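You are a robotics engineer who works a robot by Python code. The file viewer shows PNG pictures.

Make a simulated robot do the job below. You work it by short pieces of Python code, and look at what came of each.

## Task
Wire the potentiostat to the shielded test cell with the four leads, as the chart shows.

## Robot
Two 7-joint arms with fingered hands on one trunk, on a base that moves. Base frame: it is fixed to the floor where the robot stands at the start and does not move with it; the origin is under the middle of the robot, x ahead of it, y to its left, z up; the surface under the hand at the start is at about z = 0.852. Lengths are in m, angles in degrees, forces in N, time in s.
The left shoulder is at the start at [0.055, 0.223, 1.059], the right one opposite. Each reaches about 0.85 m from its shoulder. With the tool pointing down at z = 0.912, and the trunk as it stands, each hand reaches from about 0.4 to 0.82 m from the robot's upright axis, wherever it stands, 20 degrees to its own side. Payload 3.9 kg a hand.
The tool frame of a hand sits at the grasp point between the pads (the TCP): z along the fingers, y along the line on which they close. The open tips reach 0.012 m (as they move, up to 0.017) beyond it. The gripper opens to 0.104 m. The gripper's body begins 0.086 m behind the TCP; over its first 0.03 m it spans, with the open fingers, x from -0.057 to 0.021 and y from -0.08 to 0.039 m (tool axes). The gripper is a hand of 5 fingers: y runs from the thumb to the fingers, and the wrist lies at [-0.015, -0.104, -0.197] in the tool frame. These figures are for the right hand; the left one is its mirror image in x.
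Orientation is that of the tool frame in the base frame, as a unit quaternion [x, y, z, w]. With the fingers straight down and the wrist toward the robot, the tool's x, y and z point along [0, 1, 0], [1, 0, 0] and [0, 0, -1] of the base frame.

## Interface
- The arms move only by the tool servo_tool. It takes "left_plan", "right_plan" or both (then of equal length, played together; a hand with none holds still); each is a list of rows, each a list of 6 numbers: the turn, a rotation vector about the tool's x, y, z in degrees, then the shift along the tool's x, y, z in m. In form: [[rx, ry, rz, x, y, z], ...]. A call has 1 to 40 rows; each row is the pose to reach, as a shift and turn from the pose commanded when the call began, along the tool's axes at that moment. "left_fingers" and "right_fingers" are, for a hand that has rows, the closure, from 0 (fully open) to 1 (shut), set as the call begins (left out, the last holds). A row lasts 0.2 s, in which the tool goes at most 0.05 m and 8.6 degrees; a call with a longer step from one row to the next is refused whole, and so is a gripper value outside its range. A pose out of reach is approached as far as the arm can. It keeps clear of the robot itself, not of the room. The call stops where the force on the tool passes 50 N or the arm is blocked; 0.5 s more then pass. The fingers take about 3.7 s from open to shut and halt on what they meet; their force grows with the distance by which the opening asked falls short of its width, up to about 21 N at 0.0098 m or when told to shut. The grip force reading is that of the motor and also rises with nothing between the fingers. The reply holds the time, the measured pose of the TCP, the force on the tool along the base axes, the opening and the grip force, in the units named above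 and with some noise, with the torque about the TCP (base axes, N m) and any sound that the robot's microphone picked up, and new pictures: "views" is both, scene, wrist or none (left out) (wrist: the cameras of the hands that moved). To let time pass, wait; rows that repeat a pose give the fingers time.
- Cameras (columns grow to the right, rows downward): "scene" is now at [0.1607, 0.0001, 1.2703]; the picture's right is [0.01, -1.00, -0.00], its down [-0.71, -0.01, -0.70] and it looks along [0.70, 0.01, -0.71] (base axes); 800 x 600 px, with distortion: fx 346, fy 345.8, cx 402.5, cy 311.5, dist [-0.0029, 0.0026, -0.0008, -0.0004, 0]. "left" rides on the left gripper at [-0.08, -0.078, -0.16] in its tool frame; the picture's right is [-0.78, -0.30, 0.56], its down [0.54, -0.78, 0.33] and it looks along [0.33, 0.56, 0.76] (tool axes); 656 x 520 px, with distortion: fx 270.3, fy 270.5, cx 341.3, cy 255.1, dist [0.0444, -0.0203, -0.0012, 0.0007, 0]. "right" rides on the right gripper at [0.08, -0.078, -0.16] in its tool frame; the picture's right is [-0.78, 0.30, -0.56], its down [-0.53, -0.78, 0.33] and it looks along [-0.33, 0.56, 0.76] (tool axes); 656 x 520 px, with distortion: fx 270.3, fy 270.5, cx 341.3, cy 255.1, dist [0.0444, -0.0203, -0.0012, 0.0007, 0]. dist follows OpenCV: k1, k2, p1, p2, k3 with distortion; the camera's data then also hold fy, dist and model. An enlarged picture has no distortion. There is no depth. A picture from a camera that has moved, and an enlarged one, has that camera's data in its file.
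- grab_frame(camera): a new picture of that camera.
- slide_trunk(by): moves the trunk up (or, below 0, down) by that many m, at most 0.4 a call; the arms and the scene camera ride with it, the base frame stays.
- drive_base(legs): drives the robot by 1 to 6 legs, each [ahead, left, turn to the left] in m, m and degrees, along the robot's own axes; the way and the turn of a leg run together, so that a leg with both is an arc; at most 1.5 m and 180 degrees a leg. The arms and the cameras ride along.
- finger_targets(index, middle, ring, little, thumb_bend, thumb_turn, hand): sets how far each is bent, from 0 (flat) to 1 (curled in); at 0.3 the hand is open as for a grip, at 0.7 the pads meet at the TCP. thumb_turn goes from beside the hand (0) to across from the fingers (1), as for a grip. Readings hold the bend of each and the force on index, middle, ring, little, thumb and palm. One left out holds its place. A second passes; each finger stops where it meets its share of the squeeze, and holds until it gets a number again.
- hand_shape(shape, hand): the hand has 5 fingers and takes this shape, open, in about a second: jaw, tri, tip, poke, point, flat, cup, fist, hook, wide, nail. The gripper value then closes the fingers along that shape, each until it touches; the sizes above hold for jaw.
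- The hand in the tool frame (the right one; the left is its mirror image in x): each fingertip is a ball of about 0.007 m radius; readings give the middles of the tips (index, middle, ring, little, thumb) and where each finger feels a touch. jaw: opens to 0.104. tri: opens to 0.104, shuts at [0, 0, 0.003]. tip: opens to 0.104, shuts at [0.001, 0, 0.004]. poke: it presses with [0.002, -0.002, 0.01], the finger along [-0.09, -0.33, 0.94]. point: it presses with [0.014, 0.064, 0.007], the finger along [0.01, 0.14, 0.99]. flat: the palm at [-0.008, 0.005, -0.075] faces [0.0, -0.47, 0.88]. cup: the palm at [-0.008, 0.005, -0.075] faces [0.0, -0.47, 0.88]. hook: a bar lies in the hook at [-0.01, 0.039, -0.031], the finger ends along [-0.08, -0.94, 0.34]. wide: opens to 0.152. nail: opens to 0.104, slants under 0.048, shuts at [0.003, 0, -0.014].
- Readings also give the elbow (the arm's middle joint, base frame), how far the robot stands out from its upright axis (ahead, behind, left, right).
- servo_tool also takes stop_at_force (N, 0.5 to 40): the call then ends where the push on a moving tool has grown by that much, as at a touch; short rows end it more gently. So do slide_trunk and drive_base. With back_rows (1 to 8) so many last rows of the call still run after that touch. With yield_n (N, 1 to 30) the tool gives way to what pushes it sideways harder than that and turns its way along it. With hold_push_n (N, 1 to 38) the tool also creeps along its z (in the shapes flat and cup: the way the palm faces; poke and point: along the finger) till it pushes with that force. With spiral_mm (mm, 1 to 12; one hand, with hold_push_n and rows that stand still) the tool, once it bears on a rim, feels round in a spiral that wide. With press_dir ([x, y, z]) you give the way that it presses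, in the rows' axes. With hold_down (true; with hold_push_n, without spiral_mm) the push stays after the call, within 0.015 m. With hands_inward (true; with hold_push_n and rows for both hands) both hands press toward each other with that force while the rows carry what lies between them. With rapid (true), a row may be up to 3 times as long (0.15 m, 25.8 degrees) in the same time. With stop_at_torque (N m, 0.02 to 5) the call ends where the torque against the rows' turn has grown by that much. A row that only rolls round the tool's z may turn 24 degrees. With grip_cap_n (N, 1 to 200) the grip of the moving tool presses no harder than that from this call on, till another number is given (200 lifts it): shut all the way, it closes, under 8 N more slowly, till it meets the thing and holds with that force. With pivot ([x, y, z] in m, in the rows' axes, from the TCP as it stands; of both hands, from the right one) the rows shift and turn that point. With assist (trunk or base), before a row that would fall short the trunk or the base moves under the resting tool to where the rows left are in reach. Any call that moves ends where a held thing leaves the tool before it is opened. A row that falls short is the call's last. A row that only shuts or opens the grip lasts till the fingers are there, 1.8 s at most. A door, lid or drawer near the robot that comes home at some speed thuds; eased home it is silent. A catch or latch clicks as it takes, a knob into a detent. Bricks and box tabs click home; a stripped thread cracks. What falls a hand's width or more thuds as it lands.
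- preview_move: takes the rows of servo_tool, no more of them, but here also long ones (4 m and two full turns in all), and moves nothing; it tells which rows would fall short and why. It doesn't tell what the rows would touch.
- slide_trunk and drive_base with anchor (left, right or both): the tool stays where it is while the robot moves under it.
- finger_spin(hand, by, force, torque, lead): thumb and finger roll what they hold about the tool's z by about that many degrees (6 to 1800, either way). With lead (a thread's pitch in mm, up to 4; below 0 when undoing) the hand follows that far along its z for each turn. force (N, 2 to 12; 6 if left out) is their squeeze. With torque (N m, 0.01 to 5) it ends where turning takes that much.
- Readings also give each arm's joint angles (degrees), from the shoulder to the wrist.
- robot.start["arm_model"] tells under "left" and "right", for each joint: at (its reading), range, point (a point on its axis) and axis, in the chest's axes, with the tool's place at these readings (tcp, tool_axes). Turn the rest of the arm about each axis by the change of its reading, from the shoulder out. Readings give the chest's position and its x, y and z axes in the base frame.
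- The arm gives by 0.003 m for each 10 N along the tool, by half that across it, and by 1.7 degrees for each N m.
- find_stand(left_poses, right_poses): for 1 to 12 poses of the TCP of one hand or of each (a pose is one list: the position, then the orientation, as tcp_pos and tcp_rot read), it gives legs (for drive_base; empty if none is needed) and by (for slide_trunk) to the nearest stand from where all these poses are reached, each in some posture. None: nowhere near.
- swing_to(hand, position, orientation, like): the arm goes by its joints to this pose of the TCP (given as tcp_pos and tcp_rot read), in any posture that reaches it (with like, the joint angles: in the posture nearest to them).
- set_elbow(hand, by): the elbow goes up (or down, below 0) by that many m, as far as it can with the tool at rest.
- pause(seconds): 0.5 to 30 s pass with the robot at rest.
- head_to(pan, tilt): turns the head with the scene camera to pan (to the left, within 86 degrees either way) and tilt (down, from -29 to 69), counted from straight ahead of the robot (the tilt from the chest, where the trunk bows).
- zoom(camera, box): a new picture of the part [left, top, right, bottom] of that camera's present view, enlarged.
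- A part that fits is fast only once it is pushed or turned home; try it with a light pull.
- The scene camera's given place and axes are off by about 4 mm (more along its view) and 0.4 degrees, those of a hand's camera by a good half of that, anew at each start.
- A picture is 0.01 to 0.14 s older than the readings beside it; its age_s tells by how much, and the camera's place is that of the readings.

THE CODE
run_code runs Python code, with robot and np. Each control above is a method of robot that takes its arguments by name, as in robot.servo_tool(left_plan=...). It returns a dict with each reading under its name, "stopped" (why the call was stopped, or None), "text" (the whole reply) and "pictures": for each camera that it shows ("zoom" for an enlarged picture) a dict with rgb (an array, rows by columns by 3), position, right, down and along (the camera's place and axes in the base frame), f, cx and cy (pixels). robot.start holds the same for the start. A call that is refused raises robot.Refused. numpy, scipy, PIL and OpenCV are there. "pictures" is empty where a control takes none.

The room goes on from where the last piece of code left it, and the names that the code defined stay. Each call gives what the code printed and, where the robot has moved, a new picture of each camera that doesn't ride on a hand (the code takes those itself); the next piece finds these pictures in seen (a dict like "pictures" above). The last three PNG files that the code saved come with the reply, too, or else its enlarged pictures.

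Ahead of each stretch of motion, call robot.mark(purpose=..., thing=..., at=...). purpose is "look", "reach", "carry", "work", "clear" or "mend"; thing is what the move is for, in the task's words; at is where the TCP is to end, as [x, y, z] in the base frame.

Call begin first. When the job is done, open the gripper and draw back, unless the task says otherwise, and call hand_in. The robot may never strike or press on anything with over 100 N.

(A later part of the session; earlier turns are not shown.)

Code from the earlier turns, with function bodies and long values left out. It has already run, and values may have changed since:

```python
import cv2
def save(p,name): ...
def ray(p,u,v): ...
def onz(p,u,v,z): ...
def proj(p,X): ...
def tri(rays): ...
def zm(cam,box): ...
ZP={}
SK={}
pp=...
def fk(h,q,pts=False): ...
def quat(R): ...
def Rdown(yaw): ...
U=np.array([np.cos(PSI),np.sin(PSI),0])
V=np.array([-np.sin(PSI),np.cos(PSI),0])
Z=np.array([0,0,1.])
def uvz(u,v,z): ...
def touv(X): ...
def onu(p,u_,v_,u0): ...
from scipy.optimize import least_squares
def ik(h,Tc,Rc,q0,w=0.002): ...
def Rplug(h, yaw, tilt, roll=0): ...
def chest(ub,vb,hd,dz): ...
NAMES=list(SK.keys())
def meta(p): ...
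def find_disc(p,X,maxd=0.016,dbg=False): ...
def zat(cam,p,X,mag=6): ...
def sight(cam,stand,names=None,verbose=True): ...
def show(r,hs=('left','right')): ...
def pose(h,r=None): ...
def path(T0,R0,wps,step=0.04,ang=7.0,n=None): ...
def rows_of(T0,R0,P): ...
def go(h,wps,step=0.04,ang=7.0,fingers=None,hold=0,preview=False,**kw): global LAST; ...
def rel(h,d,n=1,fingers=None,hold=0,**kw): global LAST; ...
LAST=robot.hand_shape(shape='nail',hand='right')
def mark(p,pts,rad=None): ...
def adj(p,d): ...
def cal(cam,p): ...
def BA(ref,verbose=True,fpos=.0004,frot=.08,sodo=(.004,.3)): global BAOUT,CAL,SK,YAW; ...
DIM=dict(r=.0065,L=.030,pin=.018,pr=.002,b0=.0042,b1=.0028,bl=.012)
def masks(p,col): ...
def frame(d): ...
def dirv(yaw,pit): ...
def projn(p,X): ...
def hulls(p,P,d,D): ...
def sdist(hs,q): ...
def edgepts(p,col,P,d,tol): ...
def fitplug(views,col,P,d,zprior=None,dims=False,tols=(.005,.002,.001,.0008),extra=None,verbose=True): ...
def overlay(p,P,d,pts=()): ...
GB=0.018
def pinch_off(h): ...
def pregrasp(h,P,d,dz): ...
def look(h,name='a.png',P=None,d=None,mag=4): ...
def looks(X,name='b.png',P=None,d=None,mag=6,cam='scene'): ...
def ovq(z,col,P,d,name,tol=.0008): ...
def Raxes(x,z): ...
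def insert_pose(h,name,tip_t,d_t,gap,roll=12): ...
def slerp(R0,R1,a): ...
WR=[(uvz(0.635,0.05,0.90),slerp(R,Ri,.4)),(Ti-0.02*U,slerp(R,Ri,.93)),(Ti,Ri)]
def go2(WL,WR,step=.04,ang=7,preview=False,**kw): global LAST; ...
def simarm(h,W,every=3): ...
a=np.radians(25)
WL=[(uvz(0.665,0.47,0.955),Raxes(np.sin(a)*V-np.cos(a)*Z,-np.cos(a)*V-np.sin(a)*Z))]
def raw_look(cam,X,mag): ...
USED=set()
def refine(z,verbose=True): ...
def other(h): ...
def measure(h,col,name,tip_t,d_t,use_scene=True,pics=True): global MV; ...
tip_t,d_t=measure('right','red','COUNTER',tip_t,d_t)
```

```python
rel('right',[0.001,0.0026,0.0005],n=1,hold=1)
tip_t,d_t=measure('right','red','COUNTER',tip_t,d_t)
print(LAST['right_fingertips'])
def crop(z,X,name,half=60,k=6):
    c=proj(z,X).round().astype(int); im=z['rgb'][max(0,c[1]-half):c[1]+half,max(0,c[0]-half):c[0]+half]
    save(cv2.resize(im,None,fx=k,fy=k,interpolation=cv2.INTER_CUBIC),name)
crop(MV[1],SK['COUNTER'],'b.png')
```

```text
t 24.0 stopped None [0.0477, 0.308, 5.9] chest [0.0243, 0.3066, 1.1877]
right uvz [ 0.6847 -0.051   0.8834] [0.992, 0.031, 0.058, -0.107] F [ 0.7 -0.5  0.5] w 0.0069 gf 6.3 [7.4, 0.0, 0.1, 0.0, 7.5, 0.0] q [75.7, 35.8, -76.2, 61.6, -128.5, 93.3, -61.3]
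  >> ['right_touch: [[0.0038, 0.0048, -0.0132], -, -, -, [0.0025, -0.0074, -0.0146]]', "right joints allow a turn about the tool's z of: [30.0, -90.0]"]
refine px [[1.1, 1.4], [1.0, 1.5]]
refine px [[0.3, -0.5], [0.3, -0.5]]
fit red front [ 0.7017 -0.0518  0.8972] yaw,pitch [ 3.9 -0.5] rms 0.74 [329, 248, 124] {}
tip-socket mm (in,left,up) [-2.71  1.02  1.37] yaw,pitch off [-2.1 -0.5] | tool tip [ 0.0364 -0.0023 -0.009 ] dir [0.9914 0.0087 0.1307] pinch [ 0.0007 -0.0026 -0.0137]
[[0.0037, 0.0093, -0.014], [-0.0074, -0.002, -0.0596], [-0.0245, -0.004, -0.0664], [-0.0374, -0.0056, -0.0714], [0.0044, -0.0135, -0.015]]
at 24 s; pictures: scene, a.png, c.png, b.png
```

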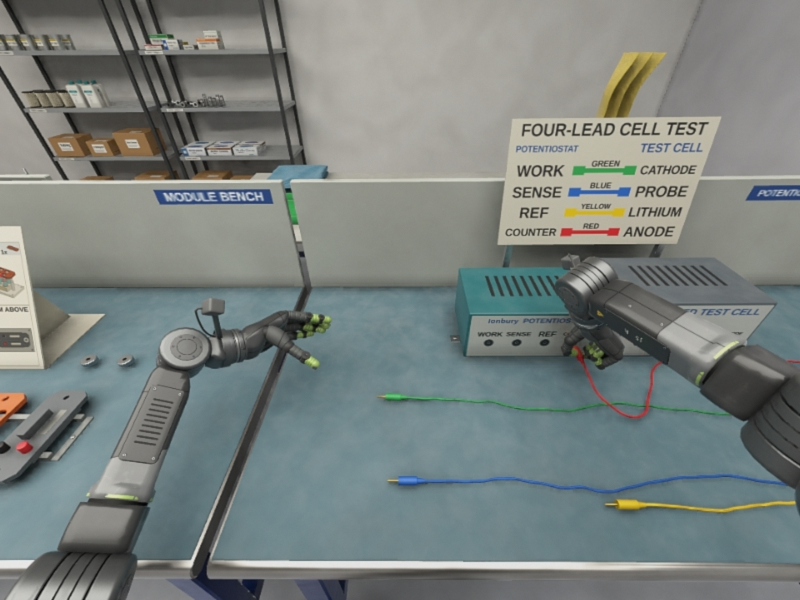

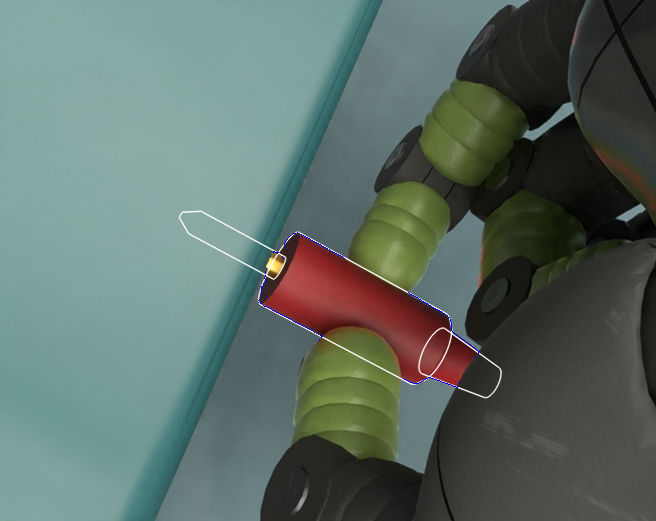

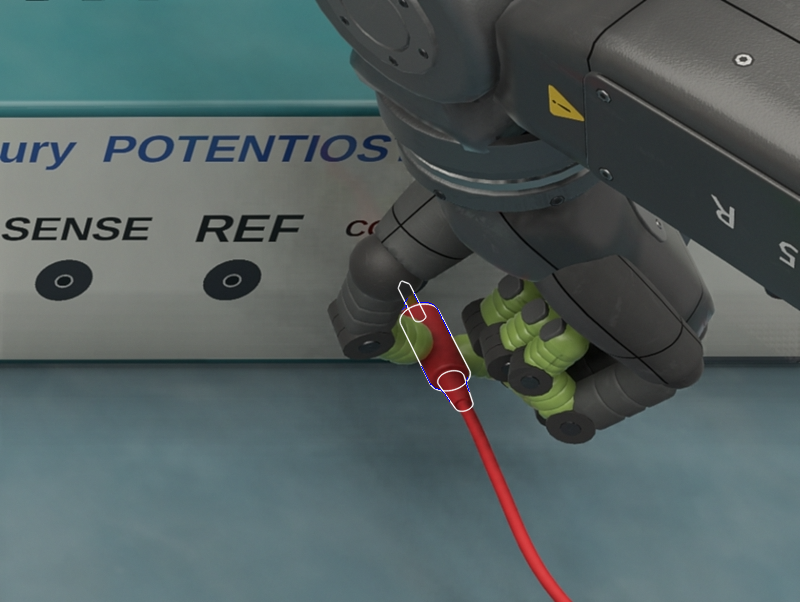

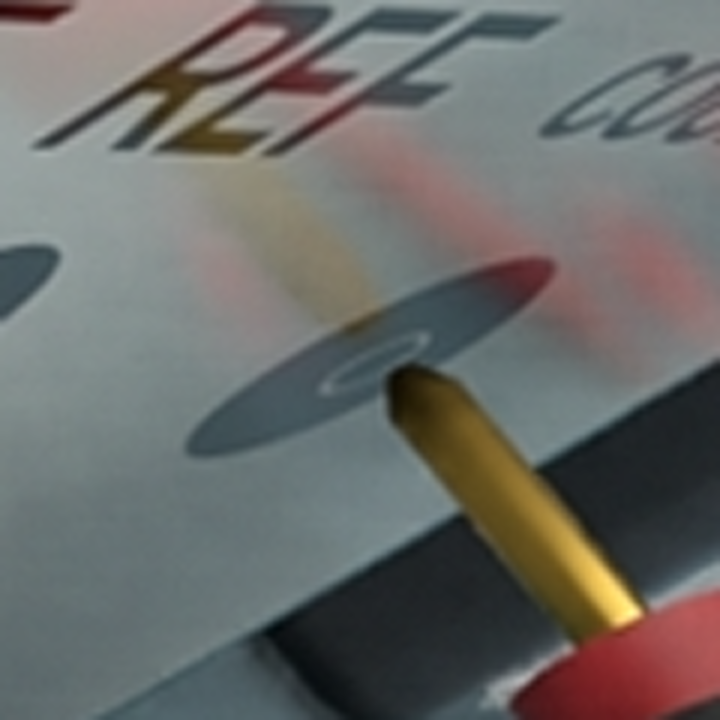

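```python
def fitmulti(views,sig,col,P,d,tols=(.005,.003,.002,.0015,.001),verbose=True):
    nv=len(views); x=np.r_[P,np.arctan2(d[1],d[0]),np.arcsin(d[2]),np.zeros(3*nv)]
    for it,tol in enumerate(tols):
        Q=[edgepts(p,col,x[:3]+x[5+3*i:8+3*i],dirv(*x[3:5]),tol) for i,p in enumerate(views)]
        def f(x):
            dd=dirv(*x[3:5])
            r=np.concatenate([sdist(hulls(p,x[:3]+x[5+3*i:8+3*i],dd,DIM),q) for i,(p,q) in enumerate(zip(views,Q)) if len(q)])
            c=max(0.7,tol*1000); r=np.sign(r)*c*np.sqrt(np.log1p((r/c)**2))
            return np.r_[r,(3*x[5:].reshape(-1,3)/np.array(sig)[:,None]).ravel()]
        s_=least_squares(f,x,x_scale=[1e-3]*3+[.03]*2+[1e-3]*3*nv,max_nfev=20); x=s_.x
    if verbose: print('fit',np.sqrt((s_.fun**2).mean()).round(2),[len(q) for q in Q],'view offsets',[(touv(o)*1000).round(1).tolist() for o in x[5:].reshape(-1,3)])
    return x[:3],dirv(*x[3:5]),x[5:].reshape(-1,3)
def basis(name):
    n=dirv(np.radians(YAW[0 if NAMES.index(name)<4 else 1]),0); return np.array([n,np.cross(Z,n),Z])
def measure(h,col,name,tip_t,d_t,use=(0,1,2),pics=True):
    global MV,OFF
    T,R=pose(h); s=1 if h=='right' else -1; B=basis(name); n=B[0]
    d=R@d_t; d/=np.linalg.norm(d); P=T+R@tip_t-.018*d
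    al=[raw_look(h,T+R@[s*.014,0,-.012],4),refine(raw_look(other(h),SK[name]-.012*n,6)),refine(raw_look('scene',SK[name]-.012*n,6))]
    sg=[.0008,.0002,.0002]
    P,d,o=fitmulti([al[i] for i in use],[sg[i] for i in use],col,P,d)
    tip=P+.018*d; OFF=B@(tip-SK[name])
    print('tip-socket mm (in,left,up)',(OFF*1000).round(2),'yaw,pitch off',np.degrees(B@d)[1:].round(1),'| tool tip',R.T@(tip-T),'dir',R.T@d)
    if pics:
        for i,z in enumerate(al): ovq(z,col,P+(o[use.index(i)] if i in use else 0),d,'abc'[i]+'.png',.001)
    MV=(*al,P,d)
    return R.T@(tip-T),R.T@d
res=BA(1,fpos=.0007)
tip_t,d_t=measure('right','red','COUNTER',tip_t,d_t,pics=False)
_=measure('right','red','COUNTER',tip_t,d_t,use=(1,2),pics=False)
crop(MV[2],SK['COUNTER']-.03*U,'c.png',90,4)
```

```text
rms [0.3, 0.29, 0.68, 0.13, 0.39]
scene [ 2.6 -3.3  3.4] [-0.01 -0.33  0.3 ] sd [1.2 2.1 1.3] [0.17 0.1  0.09]
left [0.9 1.5 0.8] [-0.02 -0.01  0.04] sd [1.1 1.1 1.3] [0.11 0.1  0.12]
right [ 2.6 -1.4  1.1] [-0.16  0.11  0.11] sd [0.5 0.6 1.2] [0.13 0.1  0.1 ]
WORK [0.7216 0.1269 0.8956] LITH [ 0.7237 -0.1941  0.8955] yaw [6.0783 6.0706] pitch 0.06017060944415443 sd [1.2163 0.7004 1.1765]
stands [[-0.0848  0.8884  0.0018]]
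{'redtip': array([0.6508, 0.1522, 0.8573])}
refine px [[0.7, 1.5], [0.6, 1.6]]
refine px [[0.0, -0.5], [0.1, -0.5]]
fit 0.66 [329, 247, 122] view offsets [[-1.3, -0.0, 0.0], [0.1, 0.0, 0.0], [-0.0, -0.0, -0.0]]
tip-socket mm (in,left,up) [-1.9   1.24  1.4 ] yaw,pitch off [-2.1 -0.5] | tool tip [ 0.0376 -0.0023 -0.0088] dir [0.9913 0.0085 0.1315]
refine px [[0.7, 1.5], [0.6, 1.6]]
refine px [[0.0, -0.5], [0.1, -0.5]]
fit 0.51 [247, 120] view offsets [[0.1, 0.0, 0.1], [-0.1, -0.0, -0.1]]
tip-socket mm (in,left,up) [-1.73  1.44  1.47] yaw,pitch off [-1.5 -0.2] | tool tip [ 0.0378 -0.0025 -0.0088] dir [ 0.9917 -0.0027  0.1285]
at 24 s; pictures: c.png
```

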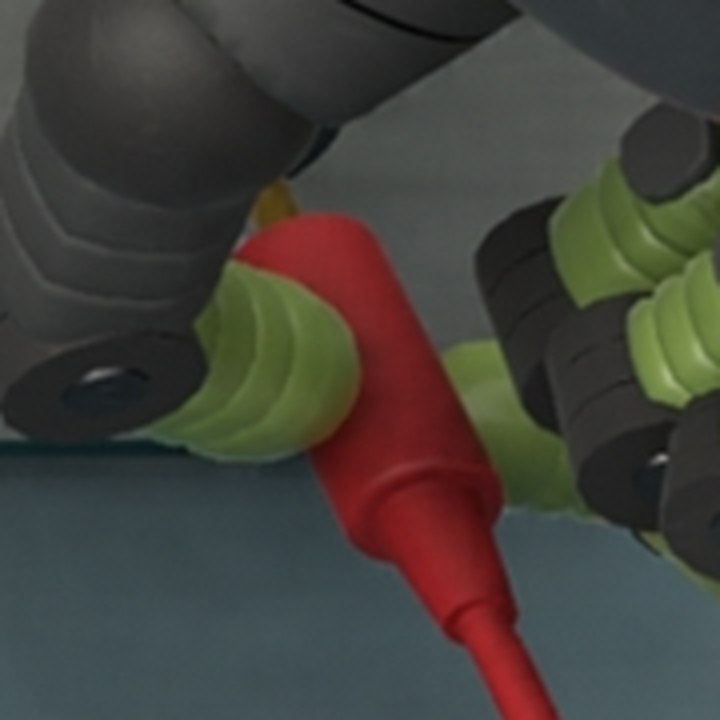

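```python
def seq(h,name,pts,fingers=None,**kw):
    global LAST
    T,R=pose(h); B=basis(name)
    rows=[[0,0,0]+[float(x) for x in R.T@(B.T@np.array(p))] for p in pts]
    a={h+'_plan':rows}
    if fingers is not None: a[h+'_fingers']=fingers
    LAST=robot.servo_tool(**a,**kw); show(LAST,(h,)); print('   moved',(B@(pose(h)[0]-T)*1000).round(1)); return LAST
robot.mark(purpose='work',thing='push red plug into COUNTER',at=list(pose('right')[0]+0.02*basis('COUNTER')[0]))
l,u_=-.0013,-.0013
seq('right','COUNTER',[[.0007,l,u_],[.002,l,u_],[.004,l,u_],[.006,l-.0004,u_],[.008,l-.0008,u_],[.010,l-.001,u_],[.010,l-.001,u_],[.010,l-.001,u_]],stop_at_force=6)
tip_t,d_t=measure('right','red','COUNTER',tip_t,d_t,use=(1,2))
crop(MV[1],SK['COUNTER']-.01*U,'a.png',90,4)
```

```text
t 26.1 stopped None [0.0476, 0.308, 5.9] chest [0.0238, 0.3067, 1.1877]
right uvz [ 0.6927 -0.0527  0.8832] [0.992, 0.031, 0.059, -0.106] F [-2.6 -0.2  0.9] w 0.0066 gf 14.1 [11.5, 0.0, 0.1, 0.0, 11.8, 0.0] q [76.2, 34.3, -76.4, 57.7, -128.7, 91.8, -63.2]
  >> ['left_mean force: [0.0, -0.04, -0.07]', 'right_mean force: [-3.31, 0.02, -0.29]', 'right_touch: [[0.0033, 0.0047, -0.0139], -, -, -, [0.0017, -0.0084, -0.0131]]', "right joints allow a turn about the tool's z of: [30.0, -90.0]"]
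   moved [ 8.  -1.8 -0.2]
refine px [[1.1, 1.3], [0.7, 1.5]]
refine px [[-0.3, -0.5], [-0.3, -0.4]]
fit 0.59 [261, 111] view offsets [[0.1, -0.0, 0.1], [-0.1, 0.0, -0.1]]
tip-socket mm (in,left,up) [5.51 0.62 0.39] yaw,pitch off [3.8 1. ] | tool tip [ 0.0369 -0.0032 -0.0077] dir [ 0.9867 -0.0987  0.1291]
at 26 s; pictures: scene, b.png, c.png, a.png
```

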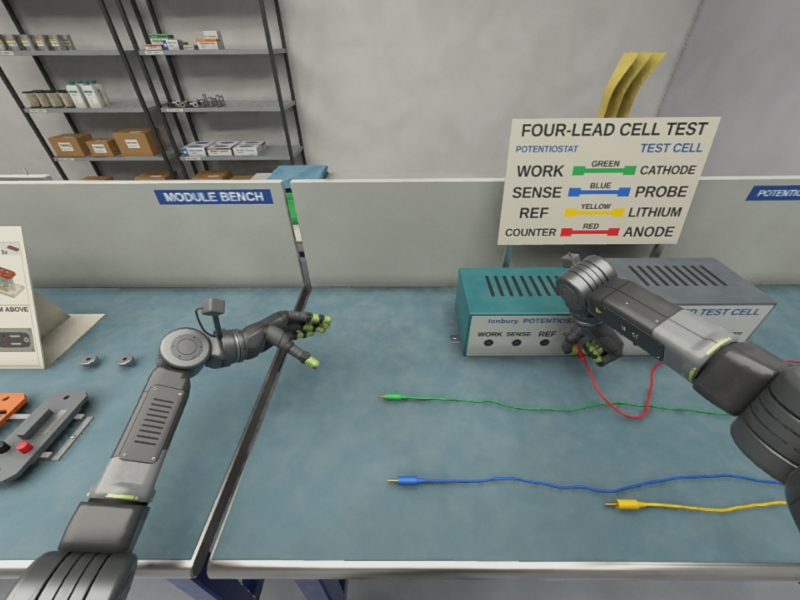

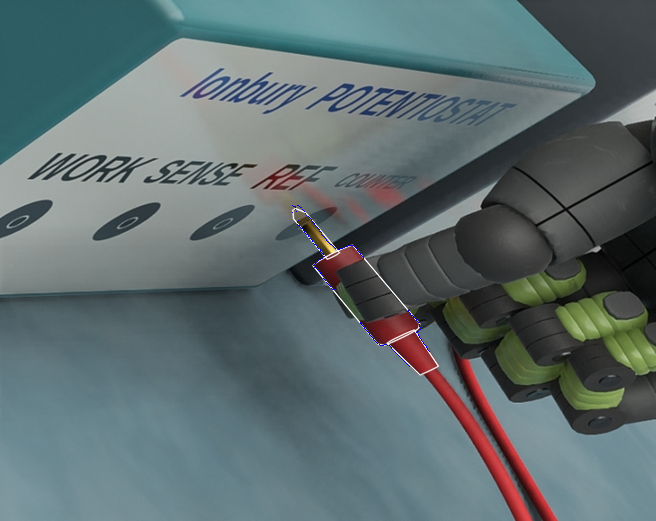

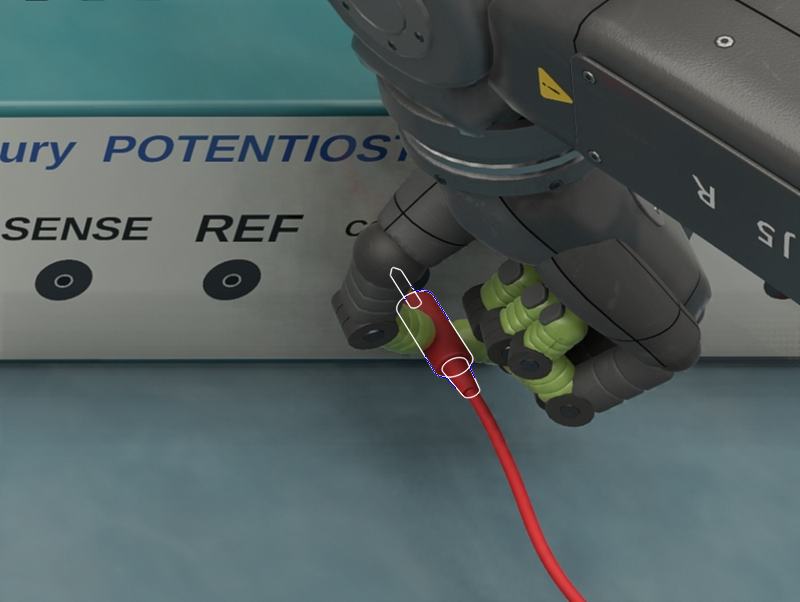

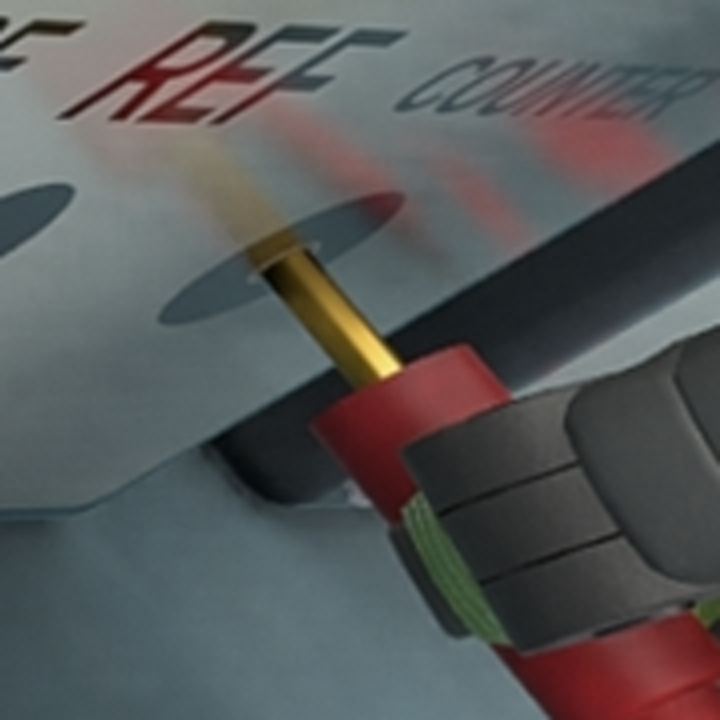

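```python
l=.0013
seq('right','COUNTER',[[.002,l*.6,0]]+[[x/1000,l,0] for x in(4,6,8,10,12,13,14,15,15,15)],stop_at_force=9,grip_cap_n=21)
zl=raw_look('left',SK['COUNTER']-.012*U,6); crop(zl,SK['COUNTER']-.01*U,'a.png',90,4)
zs=raw_look('scene',SK['COUNTER']-.012*U,6); crop(zs,SK['COUNTER']-.02*U,'b.png',90,4)
print(LAST['right_fingertips'])
```

```text
t 27.9 stopped stopped in row 7 (right hand): the force on the tool changed by as much as was asked; the commanded pose now lies on the row's line, as far along as the tool got [0.0477, 0.3081, 5.9] chest [0.0245, 0.3069, 1.1878]
right uvz [ 0.6984 -0.0518  0.8818] [0.992, 0.03, 0.058, -0.106] F [-6.  -0.4  1. ] w 0.0065 gf 21.1 [19.8, 0.0, 0.0, 0.1, 19.5, 0.0] q [76.6, 32.8, -76.6, 55.0, -128.7, 91.2, -63.9]
  >> ['right_touch: [[0.0051, 0.0048, -0.0146], -, -, -, [0.003, -0.008, -0.0155]]', "right joints allow a turn about the tool's z of: [20.0, -90.0]", "stopped in row 7 (right hand): the force on the tool changed by as much as was asked; the commanded pose now lies on the row's line, as far along as the tool got"]
   moved [ 5.7  0.8 -1.4]
[[0.0037, 0.0093, -0.014], [-0.0074, -0.002, -0.0596], [-0.0245, -0.004, -0.0664], [-0.0374, -0.0056, -0.0714], [0.0025, -0.0125, -0.0154]]
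at 28 s; pictures: scene, a.png, b.png
```

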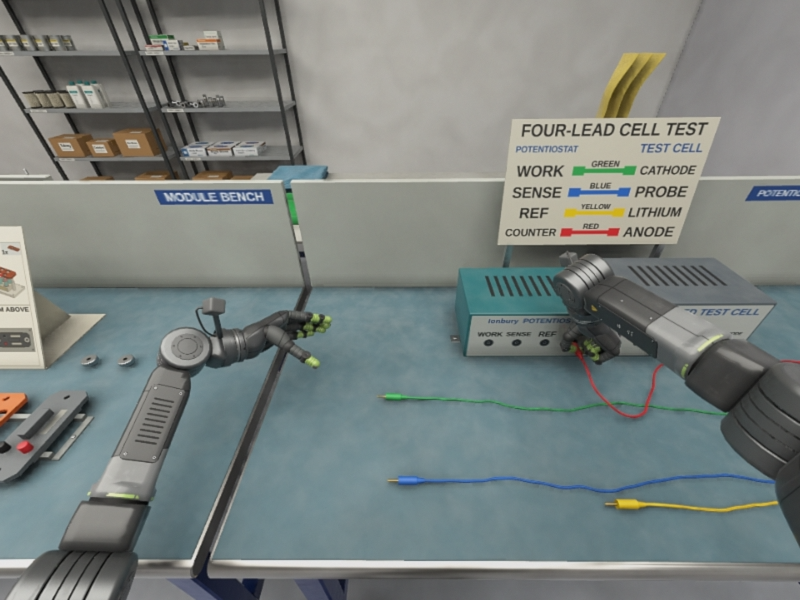

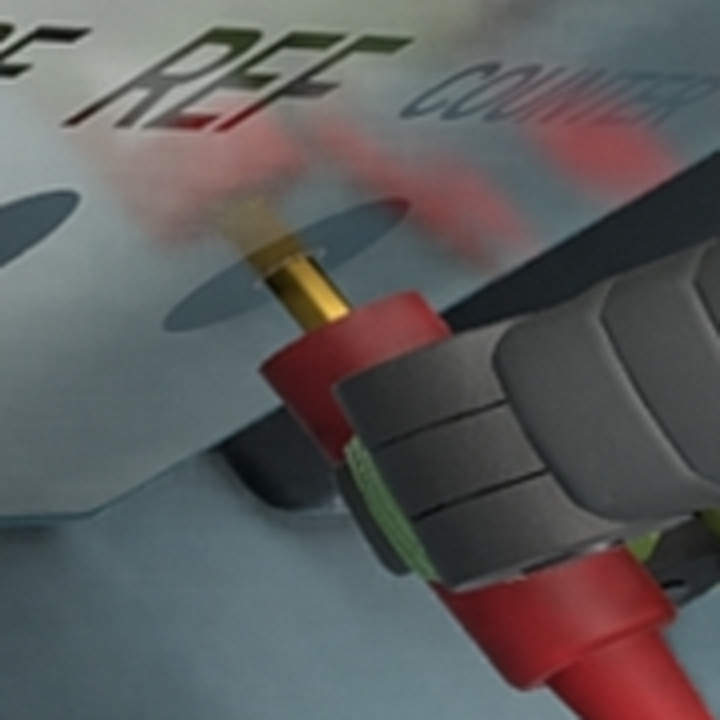

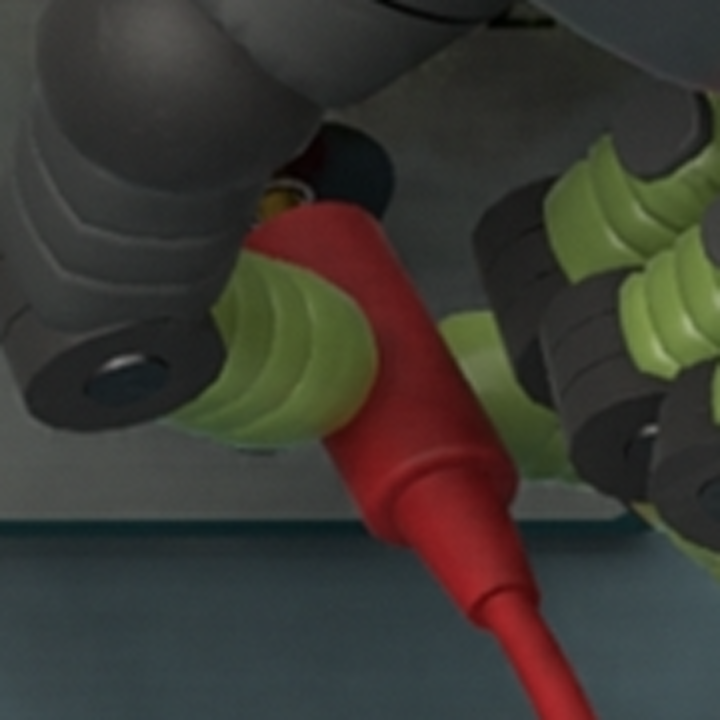

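```python
tip_t,d_t=measure('right','red','COUNTER',tip_t,d_t,use=(1,2))
print(LAST['right_wrist_torque'])
```

```text
refine px [[1.0, 1.7], [0.7, 1.8]]
refine px [[-0.2, -0.4], [-0.2, -0.4]]
fit 0.54 [231, 117] view offsets [[0.0, -0.0, 0.0], [-0.0, 0.0, -0.0]]
tip-socket mm (in,left,up) [11.44  0.48  0.45] yaw,pitch off [1.6 1.2] | tool tip [ 0.0373 -0.0027 -0.0094] dir [ 0.9913 -0.0639  0.1154]
[0.03, -0.08, -0.02]
at 28 s; pictures: a.png, b.png, c.png
```

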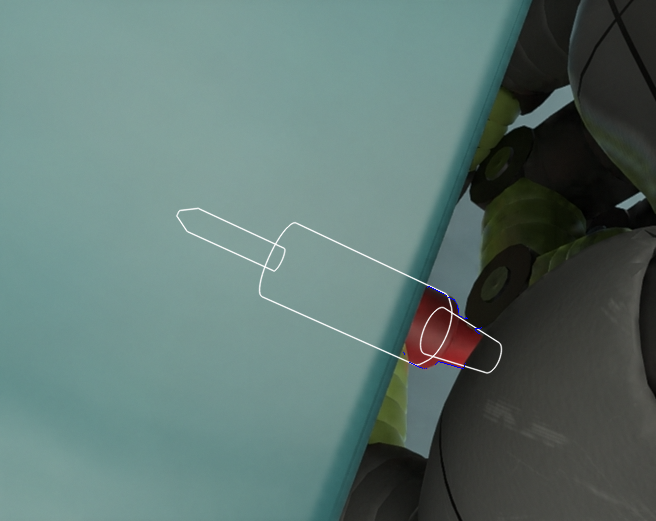

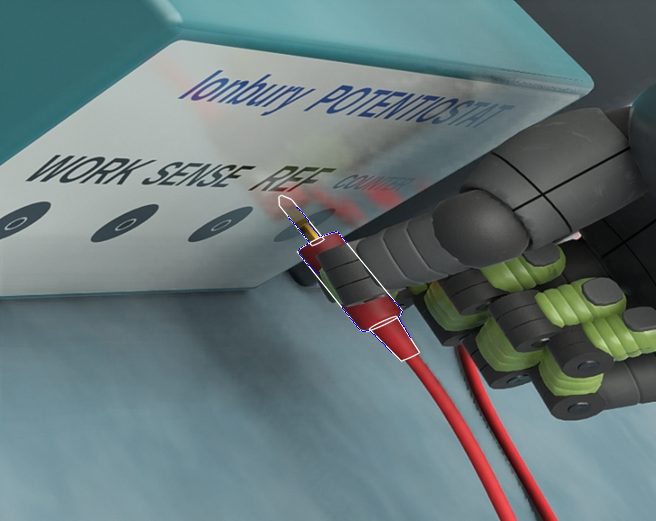

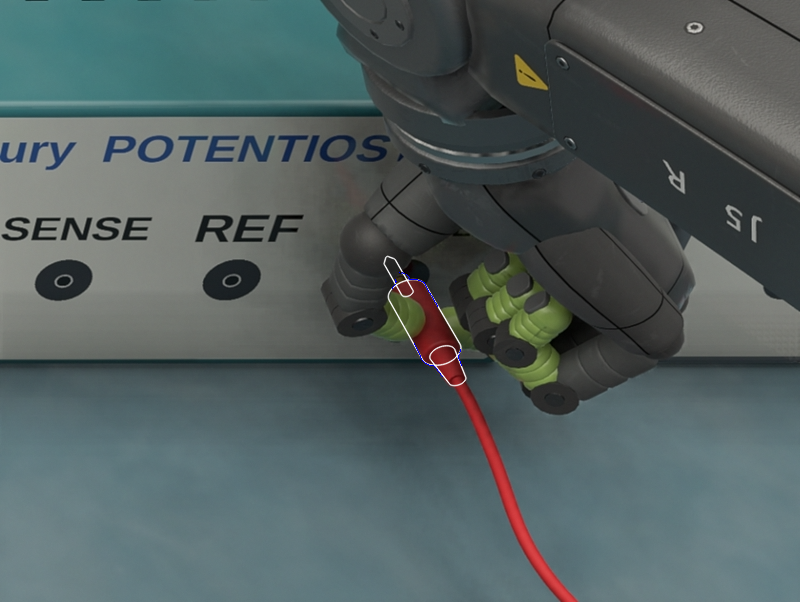

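```python
l=.0004;u_=.0004
seq('right','COUNTER',[[x/1000,l,u_] for x in(2,4,6,8,9,10,11,12,12,12)],stop_at_force=16)
tip_t,d_t=measure('right','red','COUNTER',tip_t,d_t,use=(1,2),pics=False)
crop(MV[1],SK['COUNTER']-.01*U,'a.png',90,4); crop(MV[2],SK['COUNTER']-.02*U,'b.png',90,4)
```

```text
t 30.1 stopped None [0.0476, 0.3081, 5.9] chest [0.0227, 0.3073, 1.1882]
right uvz [ 0.7071 -0.0525  0.8832] [0.992, 0.029, 0.057, -0.105] F [-15.9   2.3   1.4] w 0.006 gf 21.0 [18.4, 0.0, 0.1, 0.1, 20.0, 0.0] q [77.4, 30.2, -76.9, 49.7, -128.7, 89.8, -66.1]
  >> ['left_mean force: [-0.1, -0.13, -0.62]', 'right_mean force: [-17.7, 0.57, 0.87]', 'right_touch: [[0.0029, 0.0048, -0.0135], -, -, -, [0.0006, -0.0081, -0.0143]]', "right joints allow a turn about the tool's z of: [20.0, -90.0]", 'heard: snap']
   moved [ 8.7 -0.7  1.4]
refine px [[6.6, -0.4], [6.3, -0.1]]
refine px [[-0.5, -0.3], [-0.3, -0.3]]
fit 0.74 [152, 81] view offsets [[-0.0, 0.0, -0.0], [0.0, -0.0, 0.0]]
tip-socket mm (in,left,up) [17.29 -7.82 -2.13] yaw,pitch off [-8.6 -3. ] | tool tip [ 0.0345  0.0056 -0.0075] dir [0.9814 0.1231 0.1476]
at 30 s; pictures: scene, a.png, b.png
```

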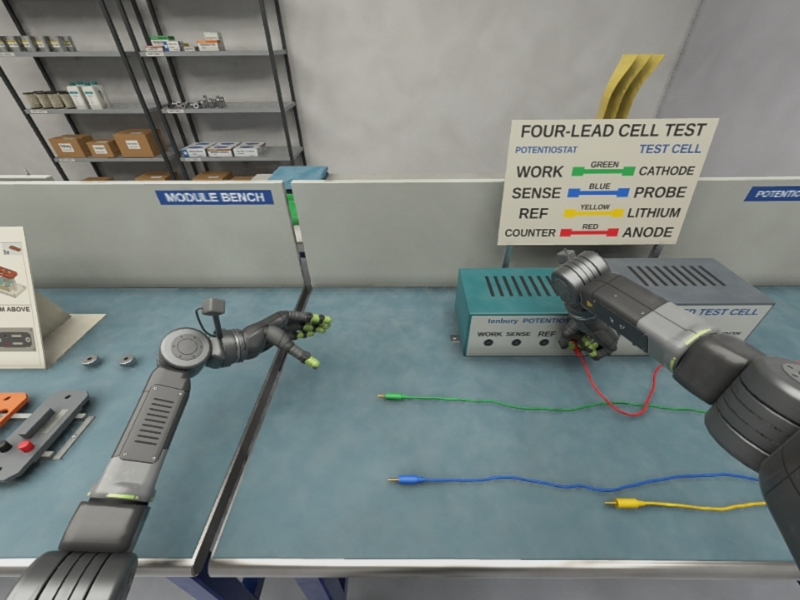

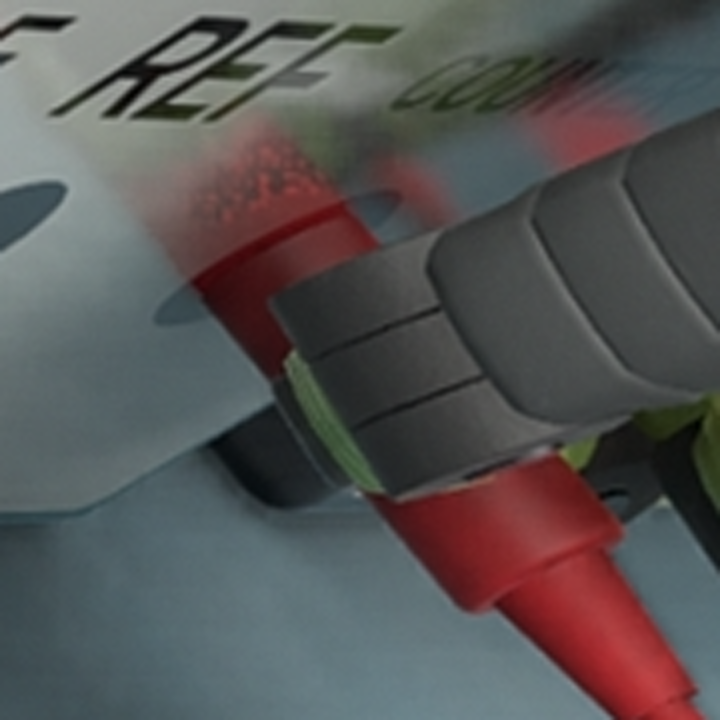

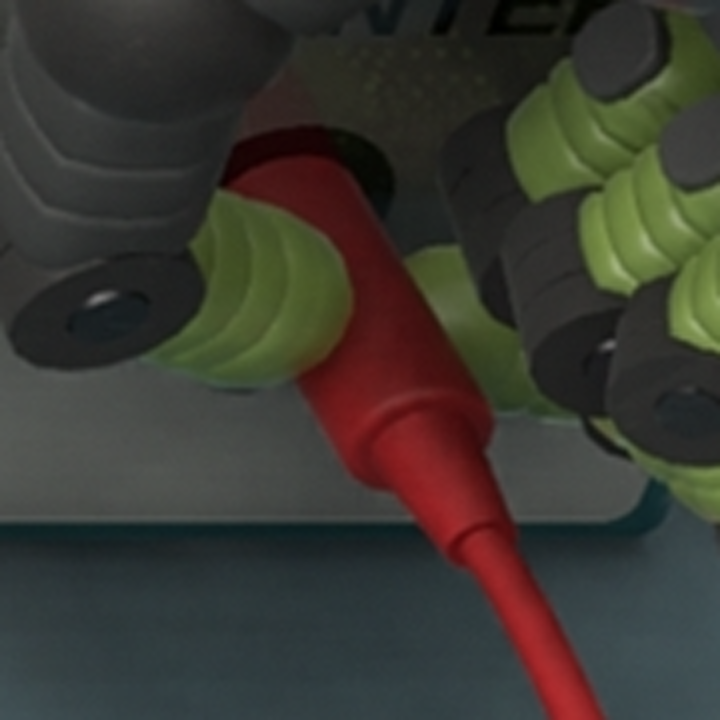

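```python
seq('right','COUNTER',[[x/1000,0,0] for x in(-3,-5,-6,-6,-6,-6)])
zl=raw_look('left',SK['COUNTER']-.012*U,6); crop(zl,SK['COUNTER']-.01*U,'a.png',90,4)
```

```text
t 31.4 stopped None [0.0477, 0.308, 5.9] chest [0.024, 0.307, 1.1878]
right uvz [ 0.7063 -0.0512  0.884 ] [0.992, 0.032, 0.057, -0.107] F [-4.1 -0.1  1.4] w 0.0059 gf 20.8 [19.9, 0.0, 0.0, 0.0, 18.8, 0.0] q [77.2, 31.0, -76.8, 51.6, -128.7, 90.3, -65.4]
  >> ['left_mean force: [-0.46, 0.38, 0.39]', 'right_mean force: [-4.37, -0.89, 0.84]', 'right_touch: [[0.003, 0.0051, -0.0139], -, -, -, [0.0013, -0.0076, -0.0144]]', "right joints allow a turn about the tool's z of: [20.0, -90.0]"]
   moved [-0.8  1.3  0.8]
at 31 s; pictures: scene, a.png
```

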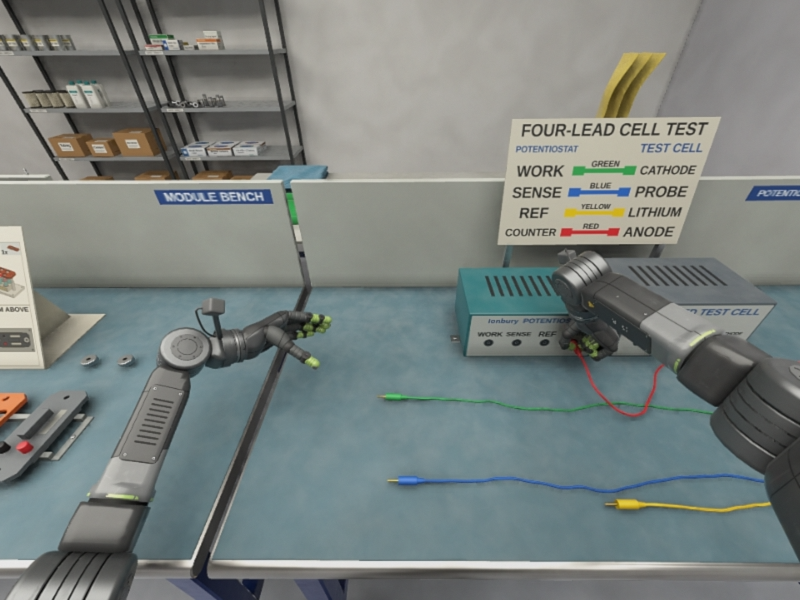

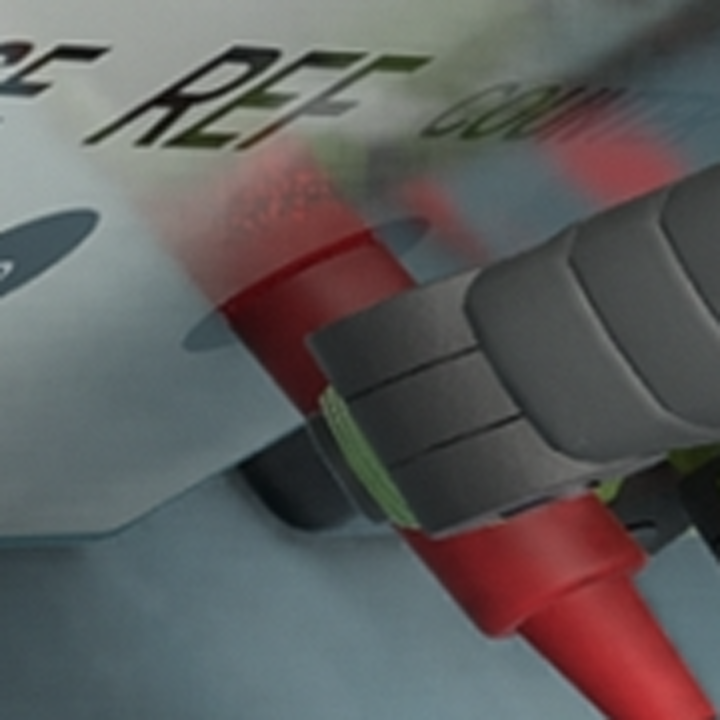

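```python
seq('right','COUNTER',[[x/1000,0,0] for x in(-2,-3.3,-3.3,-3.3,-3.3)])
zl=raw_look('left',SK['COUNTER']-.012*U,6); crop(zl,SK['COUNTER']-.01*U,'a.png',90,4)
USED.add('COUNTER')
def locate(col,P,d,name='b.png',cam='scene',mag=6):
    z=raw_look(cam,P-.01*d,mag); P,d=fitplug([z],col,P,d,zprior=.858,tols=(.01,.005,.003,.002,.001,.0008))
    if name: ovq(z,col,P,d,name)
    return P,d
def guess(k):
    zc=cal('scene',ZP[k]); P=[onz(zc,u+200,w+200,0.858) for u,w in pp[k]]; d=P[0]-P[2]; return P[1],d/np.linalg.norm(d)
Py,dy=locate('yellow',*guess('yelL'))
```

```text
t 32.5 stopped None [0.0477, 0.308, 5.9] chest [0.0268, 0.3073, 1.1878]
right uvz [ 0.7051 -0.0502  0.8843] [0.992, 0.032, 0.057, -0.108] F [ 5.  -1.6  0. ] w 0.0059 gf 20.9 [20.4, 0.0, 0.0, 0.0, 17.6, 0.0] q [77.1, 31.8, -76.7, 53.2, -128.6, 90.8, -64.7]
  >> ['left_mean force: [0.0, -0.17, -0.27]', 'right_mean force: [4.4, -1.01, -0.57]', 'right_touch: [[0.0025, 0.0052, -0.0131], -, -, -, [0.002, -0.0079, -0.0139]]', "right joints allow a turn about the tool's z of: [20.0, -100.0]"]
   moved [-1.2  1.   0.3]
fit yellow front [ 0.4085 -0.0143  0.858 ] yaw,pitch [95.3 -0. ] rms 0.6 [479] {}
at 33 s; pictures: scene, a.png, b.png
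```

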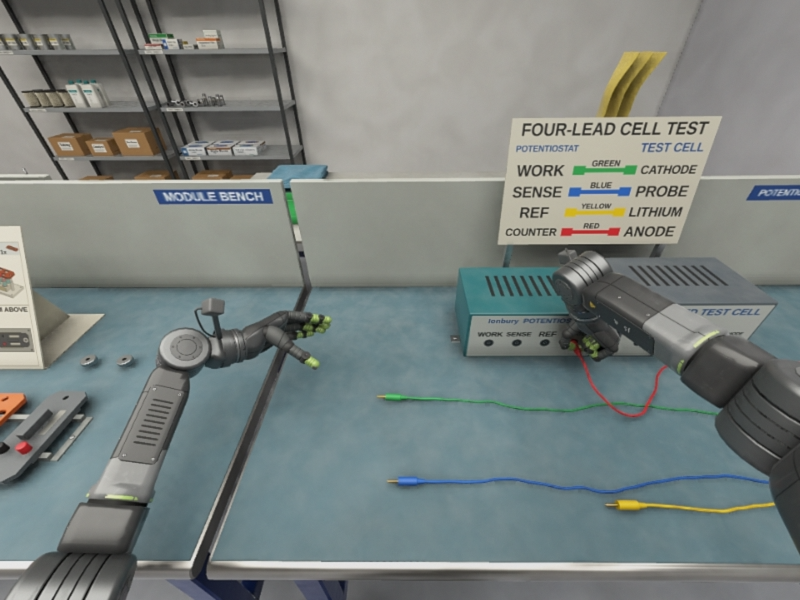

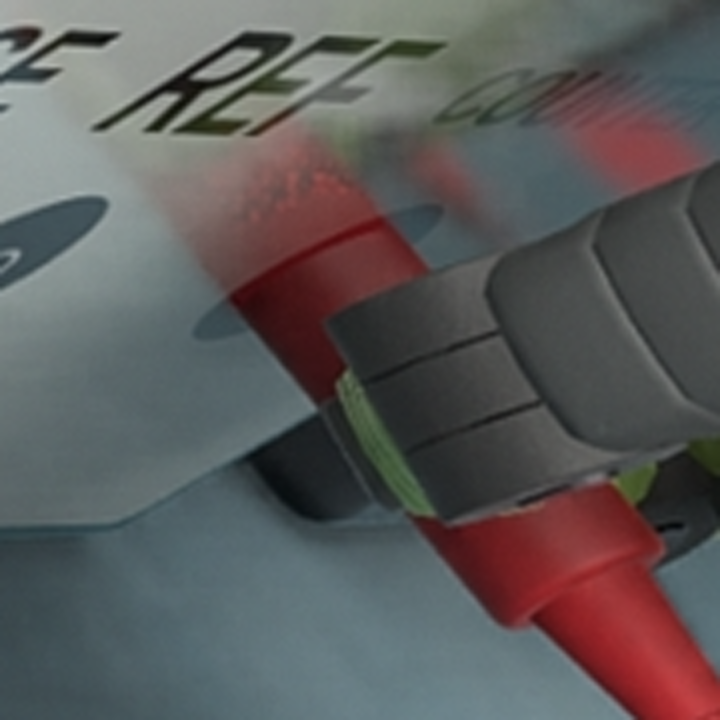

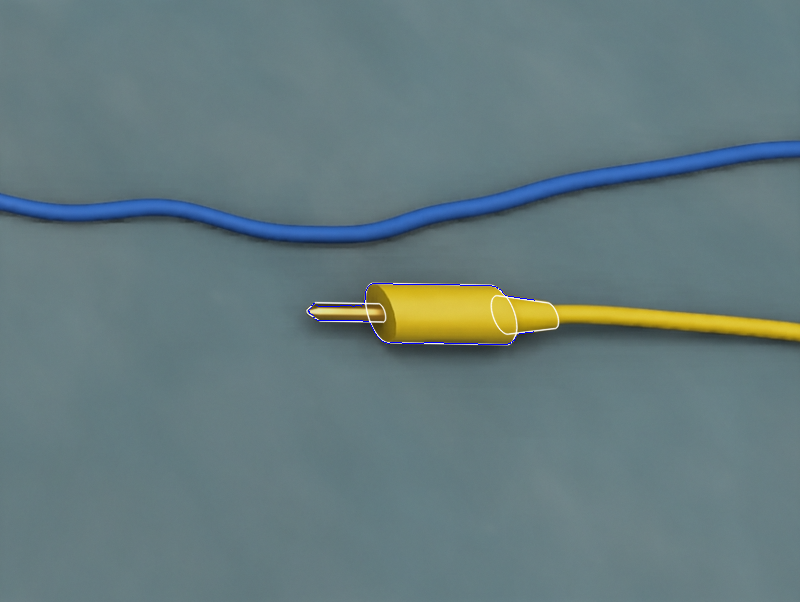

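```python
zz=raw_look('scene',Py-.01*dy,6); print([touv(onz(zz,*q,.8538)) for q in((340,234),(400,224),(457,207))])
def release(h,name):
    robot.mark(purpose='clear',thing='plug in '+name,at=list(pose(h)[0]+uvz(-.02,0,.04)))
    seq(h,name,[[.001,0,0]]*4,fingers=0.77)
def topick(h,P,d,zc=0.93):
    T,R=pose(h); Tg,Rg=pregrasp(h,P,d,0.035)
    T1=T+uvz(-.008,0,.025); Tm=0.6*T1+0.4*Tg; Tm[2]=zc
    return [(T1,R),(Tm,slerp(R,Rg,.35)),(Tg,Rg)]
W=topick('right',Py,dy); go('right',W+[pregrasp('right',Py,dy,0)],preview=True)
release('right','COUNTER')
assert LAST['right_grip_width']>0.018
robot.mark(purpose='reach',thing='yellow lead, potentiostat plug',at=list(pregrasp('right',Py,dy,0)[0]))
go('right',W)
Pq,dq=locate('yellow',Py,dy,'a.png','right',4)
zb=looks(Py); zc=looks(SK['COUNTER'],'c.png')
```

```text
[array([ 0.431 , -0.0161,  0.8538]), array([ 0.4337, -0.0328,  0.8538]), array([ 0.4382, -0.0498,  0.8538])]
19 every row is in reach
right fingertips at the last pose, as now bent (base frame): [[0.418, 0.009, 0.859], [0.409, -0.01, 0.902], [0.408, -0.028, 0.906], [0.408, -0.041, 0.909], [0.397, 0.005, 0.859]]
t 33.8 stopped None [0.0476, 0.308, 5.9] chest [0.0244, 0.3075, 1.1885]
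right uvz [ 0.7038 -0.0502  0.8843] [0.992, 0.032, 0.057, -0.108] F [ 0.4 -0.  -0.4] w 0.025 gf 0.1 [0.0, 0.0, 0.0, 0.0, 0.0, 0.1] q [77.1, 31.8, -76.8, 53.2, -128.6, 90.8, -64.8]
  >> ['left_mean force: [-0.11, 0.03, 0.09]', 'right_mean force: [1.11, -0.19, -0.06]', "right joints allow a turn about the tool's z of: [20.0, -100.0]"]
   moved [-1.3 -0.1  0. ]
t 38.7 stopped None [0.0477, 0.308, 5.9] chest [0.0243, 0.3065, 1.1881]
right uvz [ 0.4105 -0.0353  0.8805] [0.67, 0.739, 0.048, -0.052] F [-0.9  0.1  0.3] w 0.025 gf 0.2 [0.0, 0.0, 0.0, 0.0, 0.0, 0.1] q [58.9, 95.4, -85.7, 133.5, -139.4, 38.4, -115.6]
  >> ["right joints allow a turn about the tool's z of: [320.0, -10.0]"]
   err mm [ 1.4 -2.6  0. ] deg [ 0.12 -0.07  0.28]
fit yellow front [ 0.4102 -0.0133  0.858 ] yaw,pitch [95.4 -0. ] rms 0.49 [473] {}
at 39 s; pictures: scene, a.png, b.png, c.png
```

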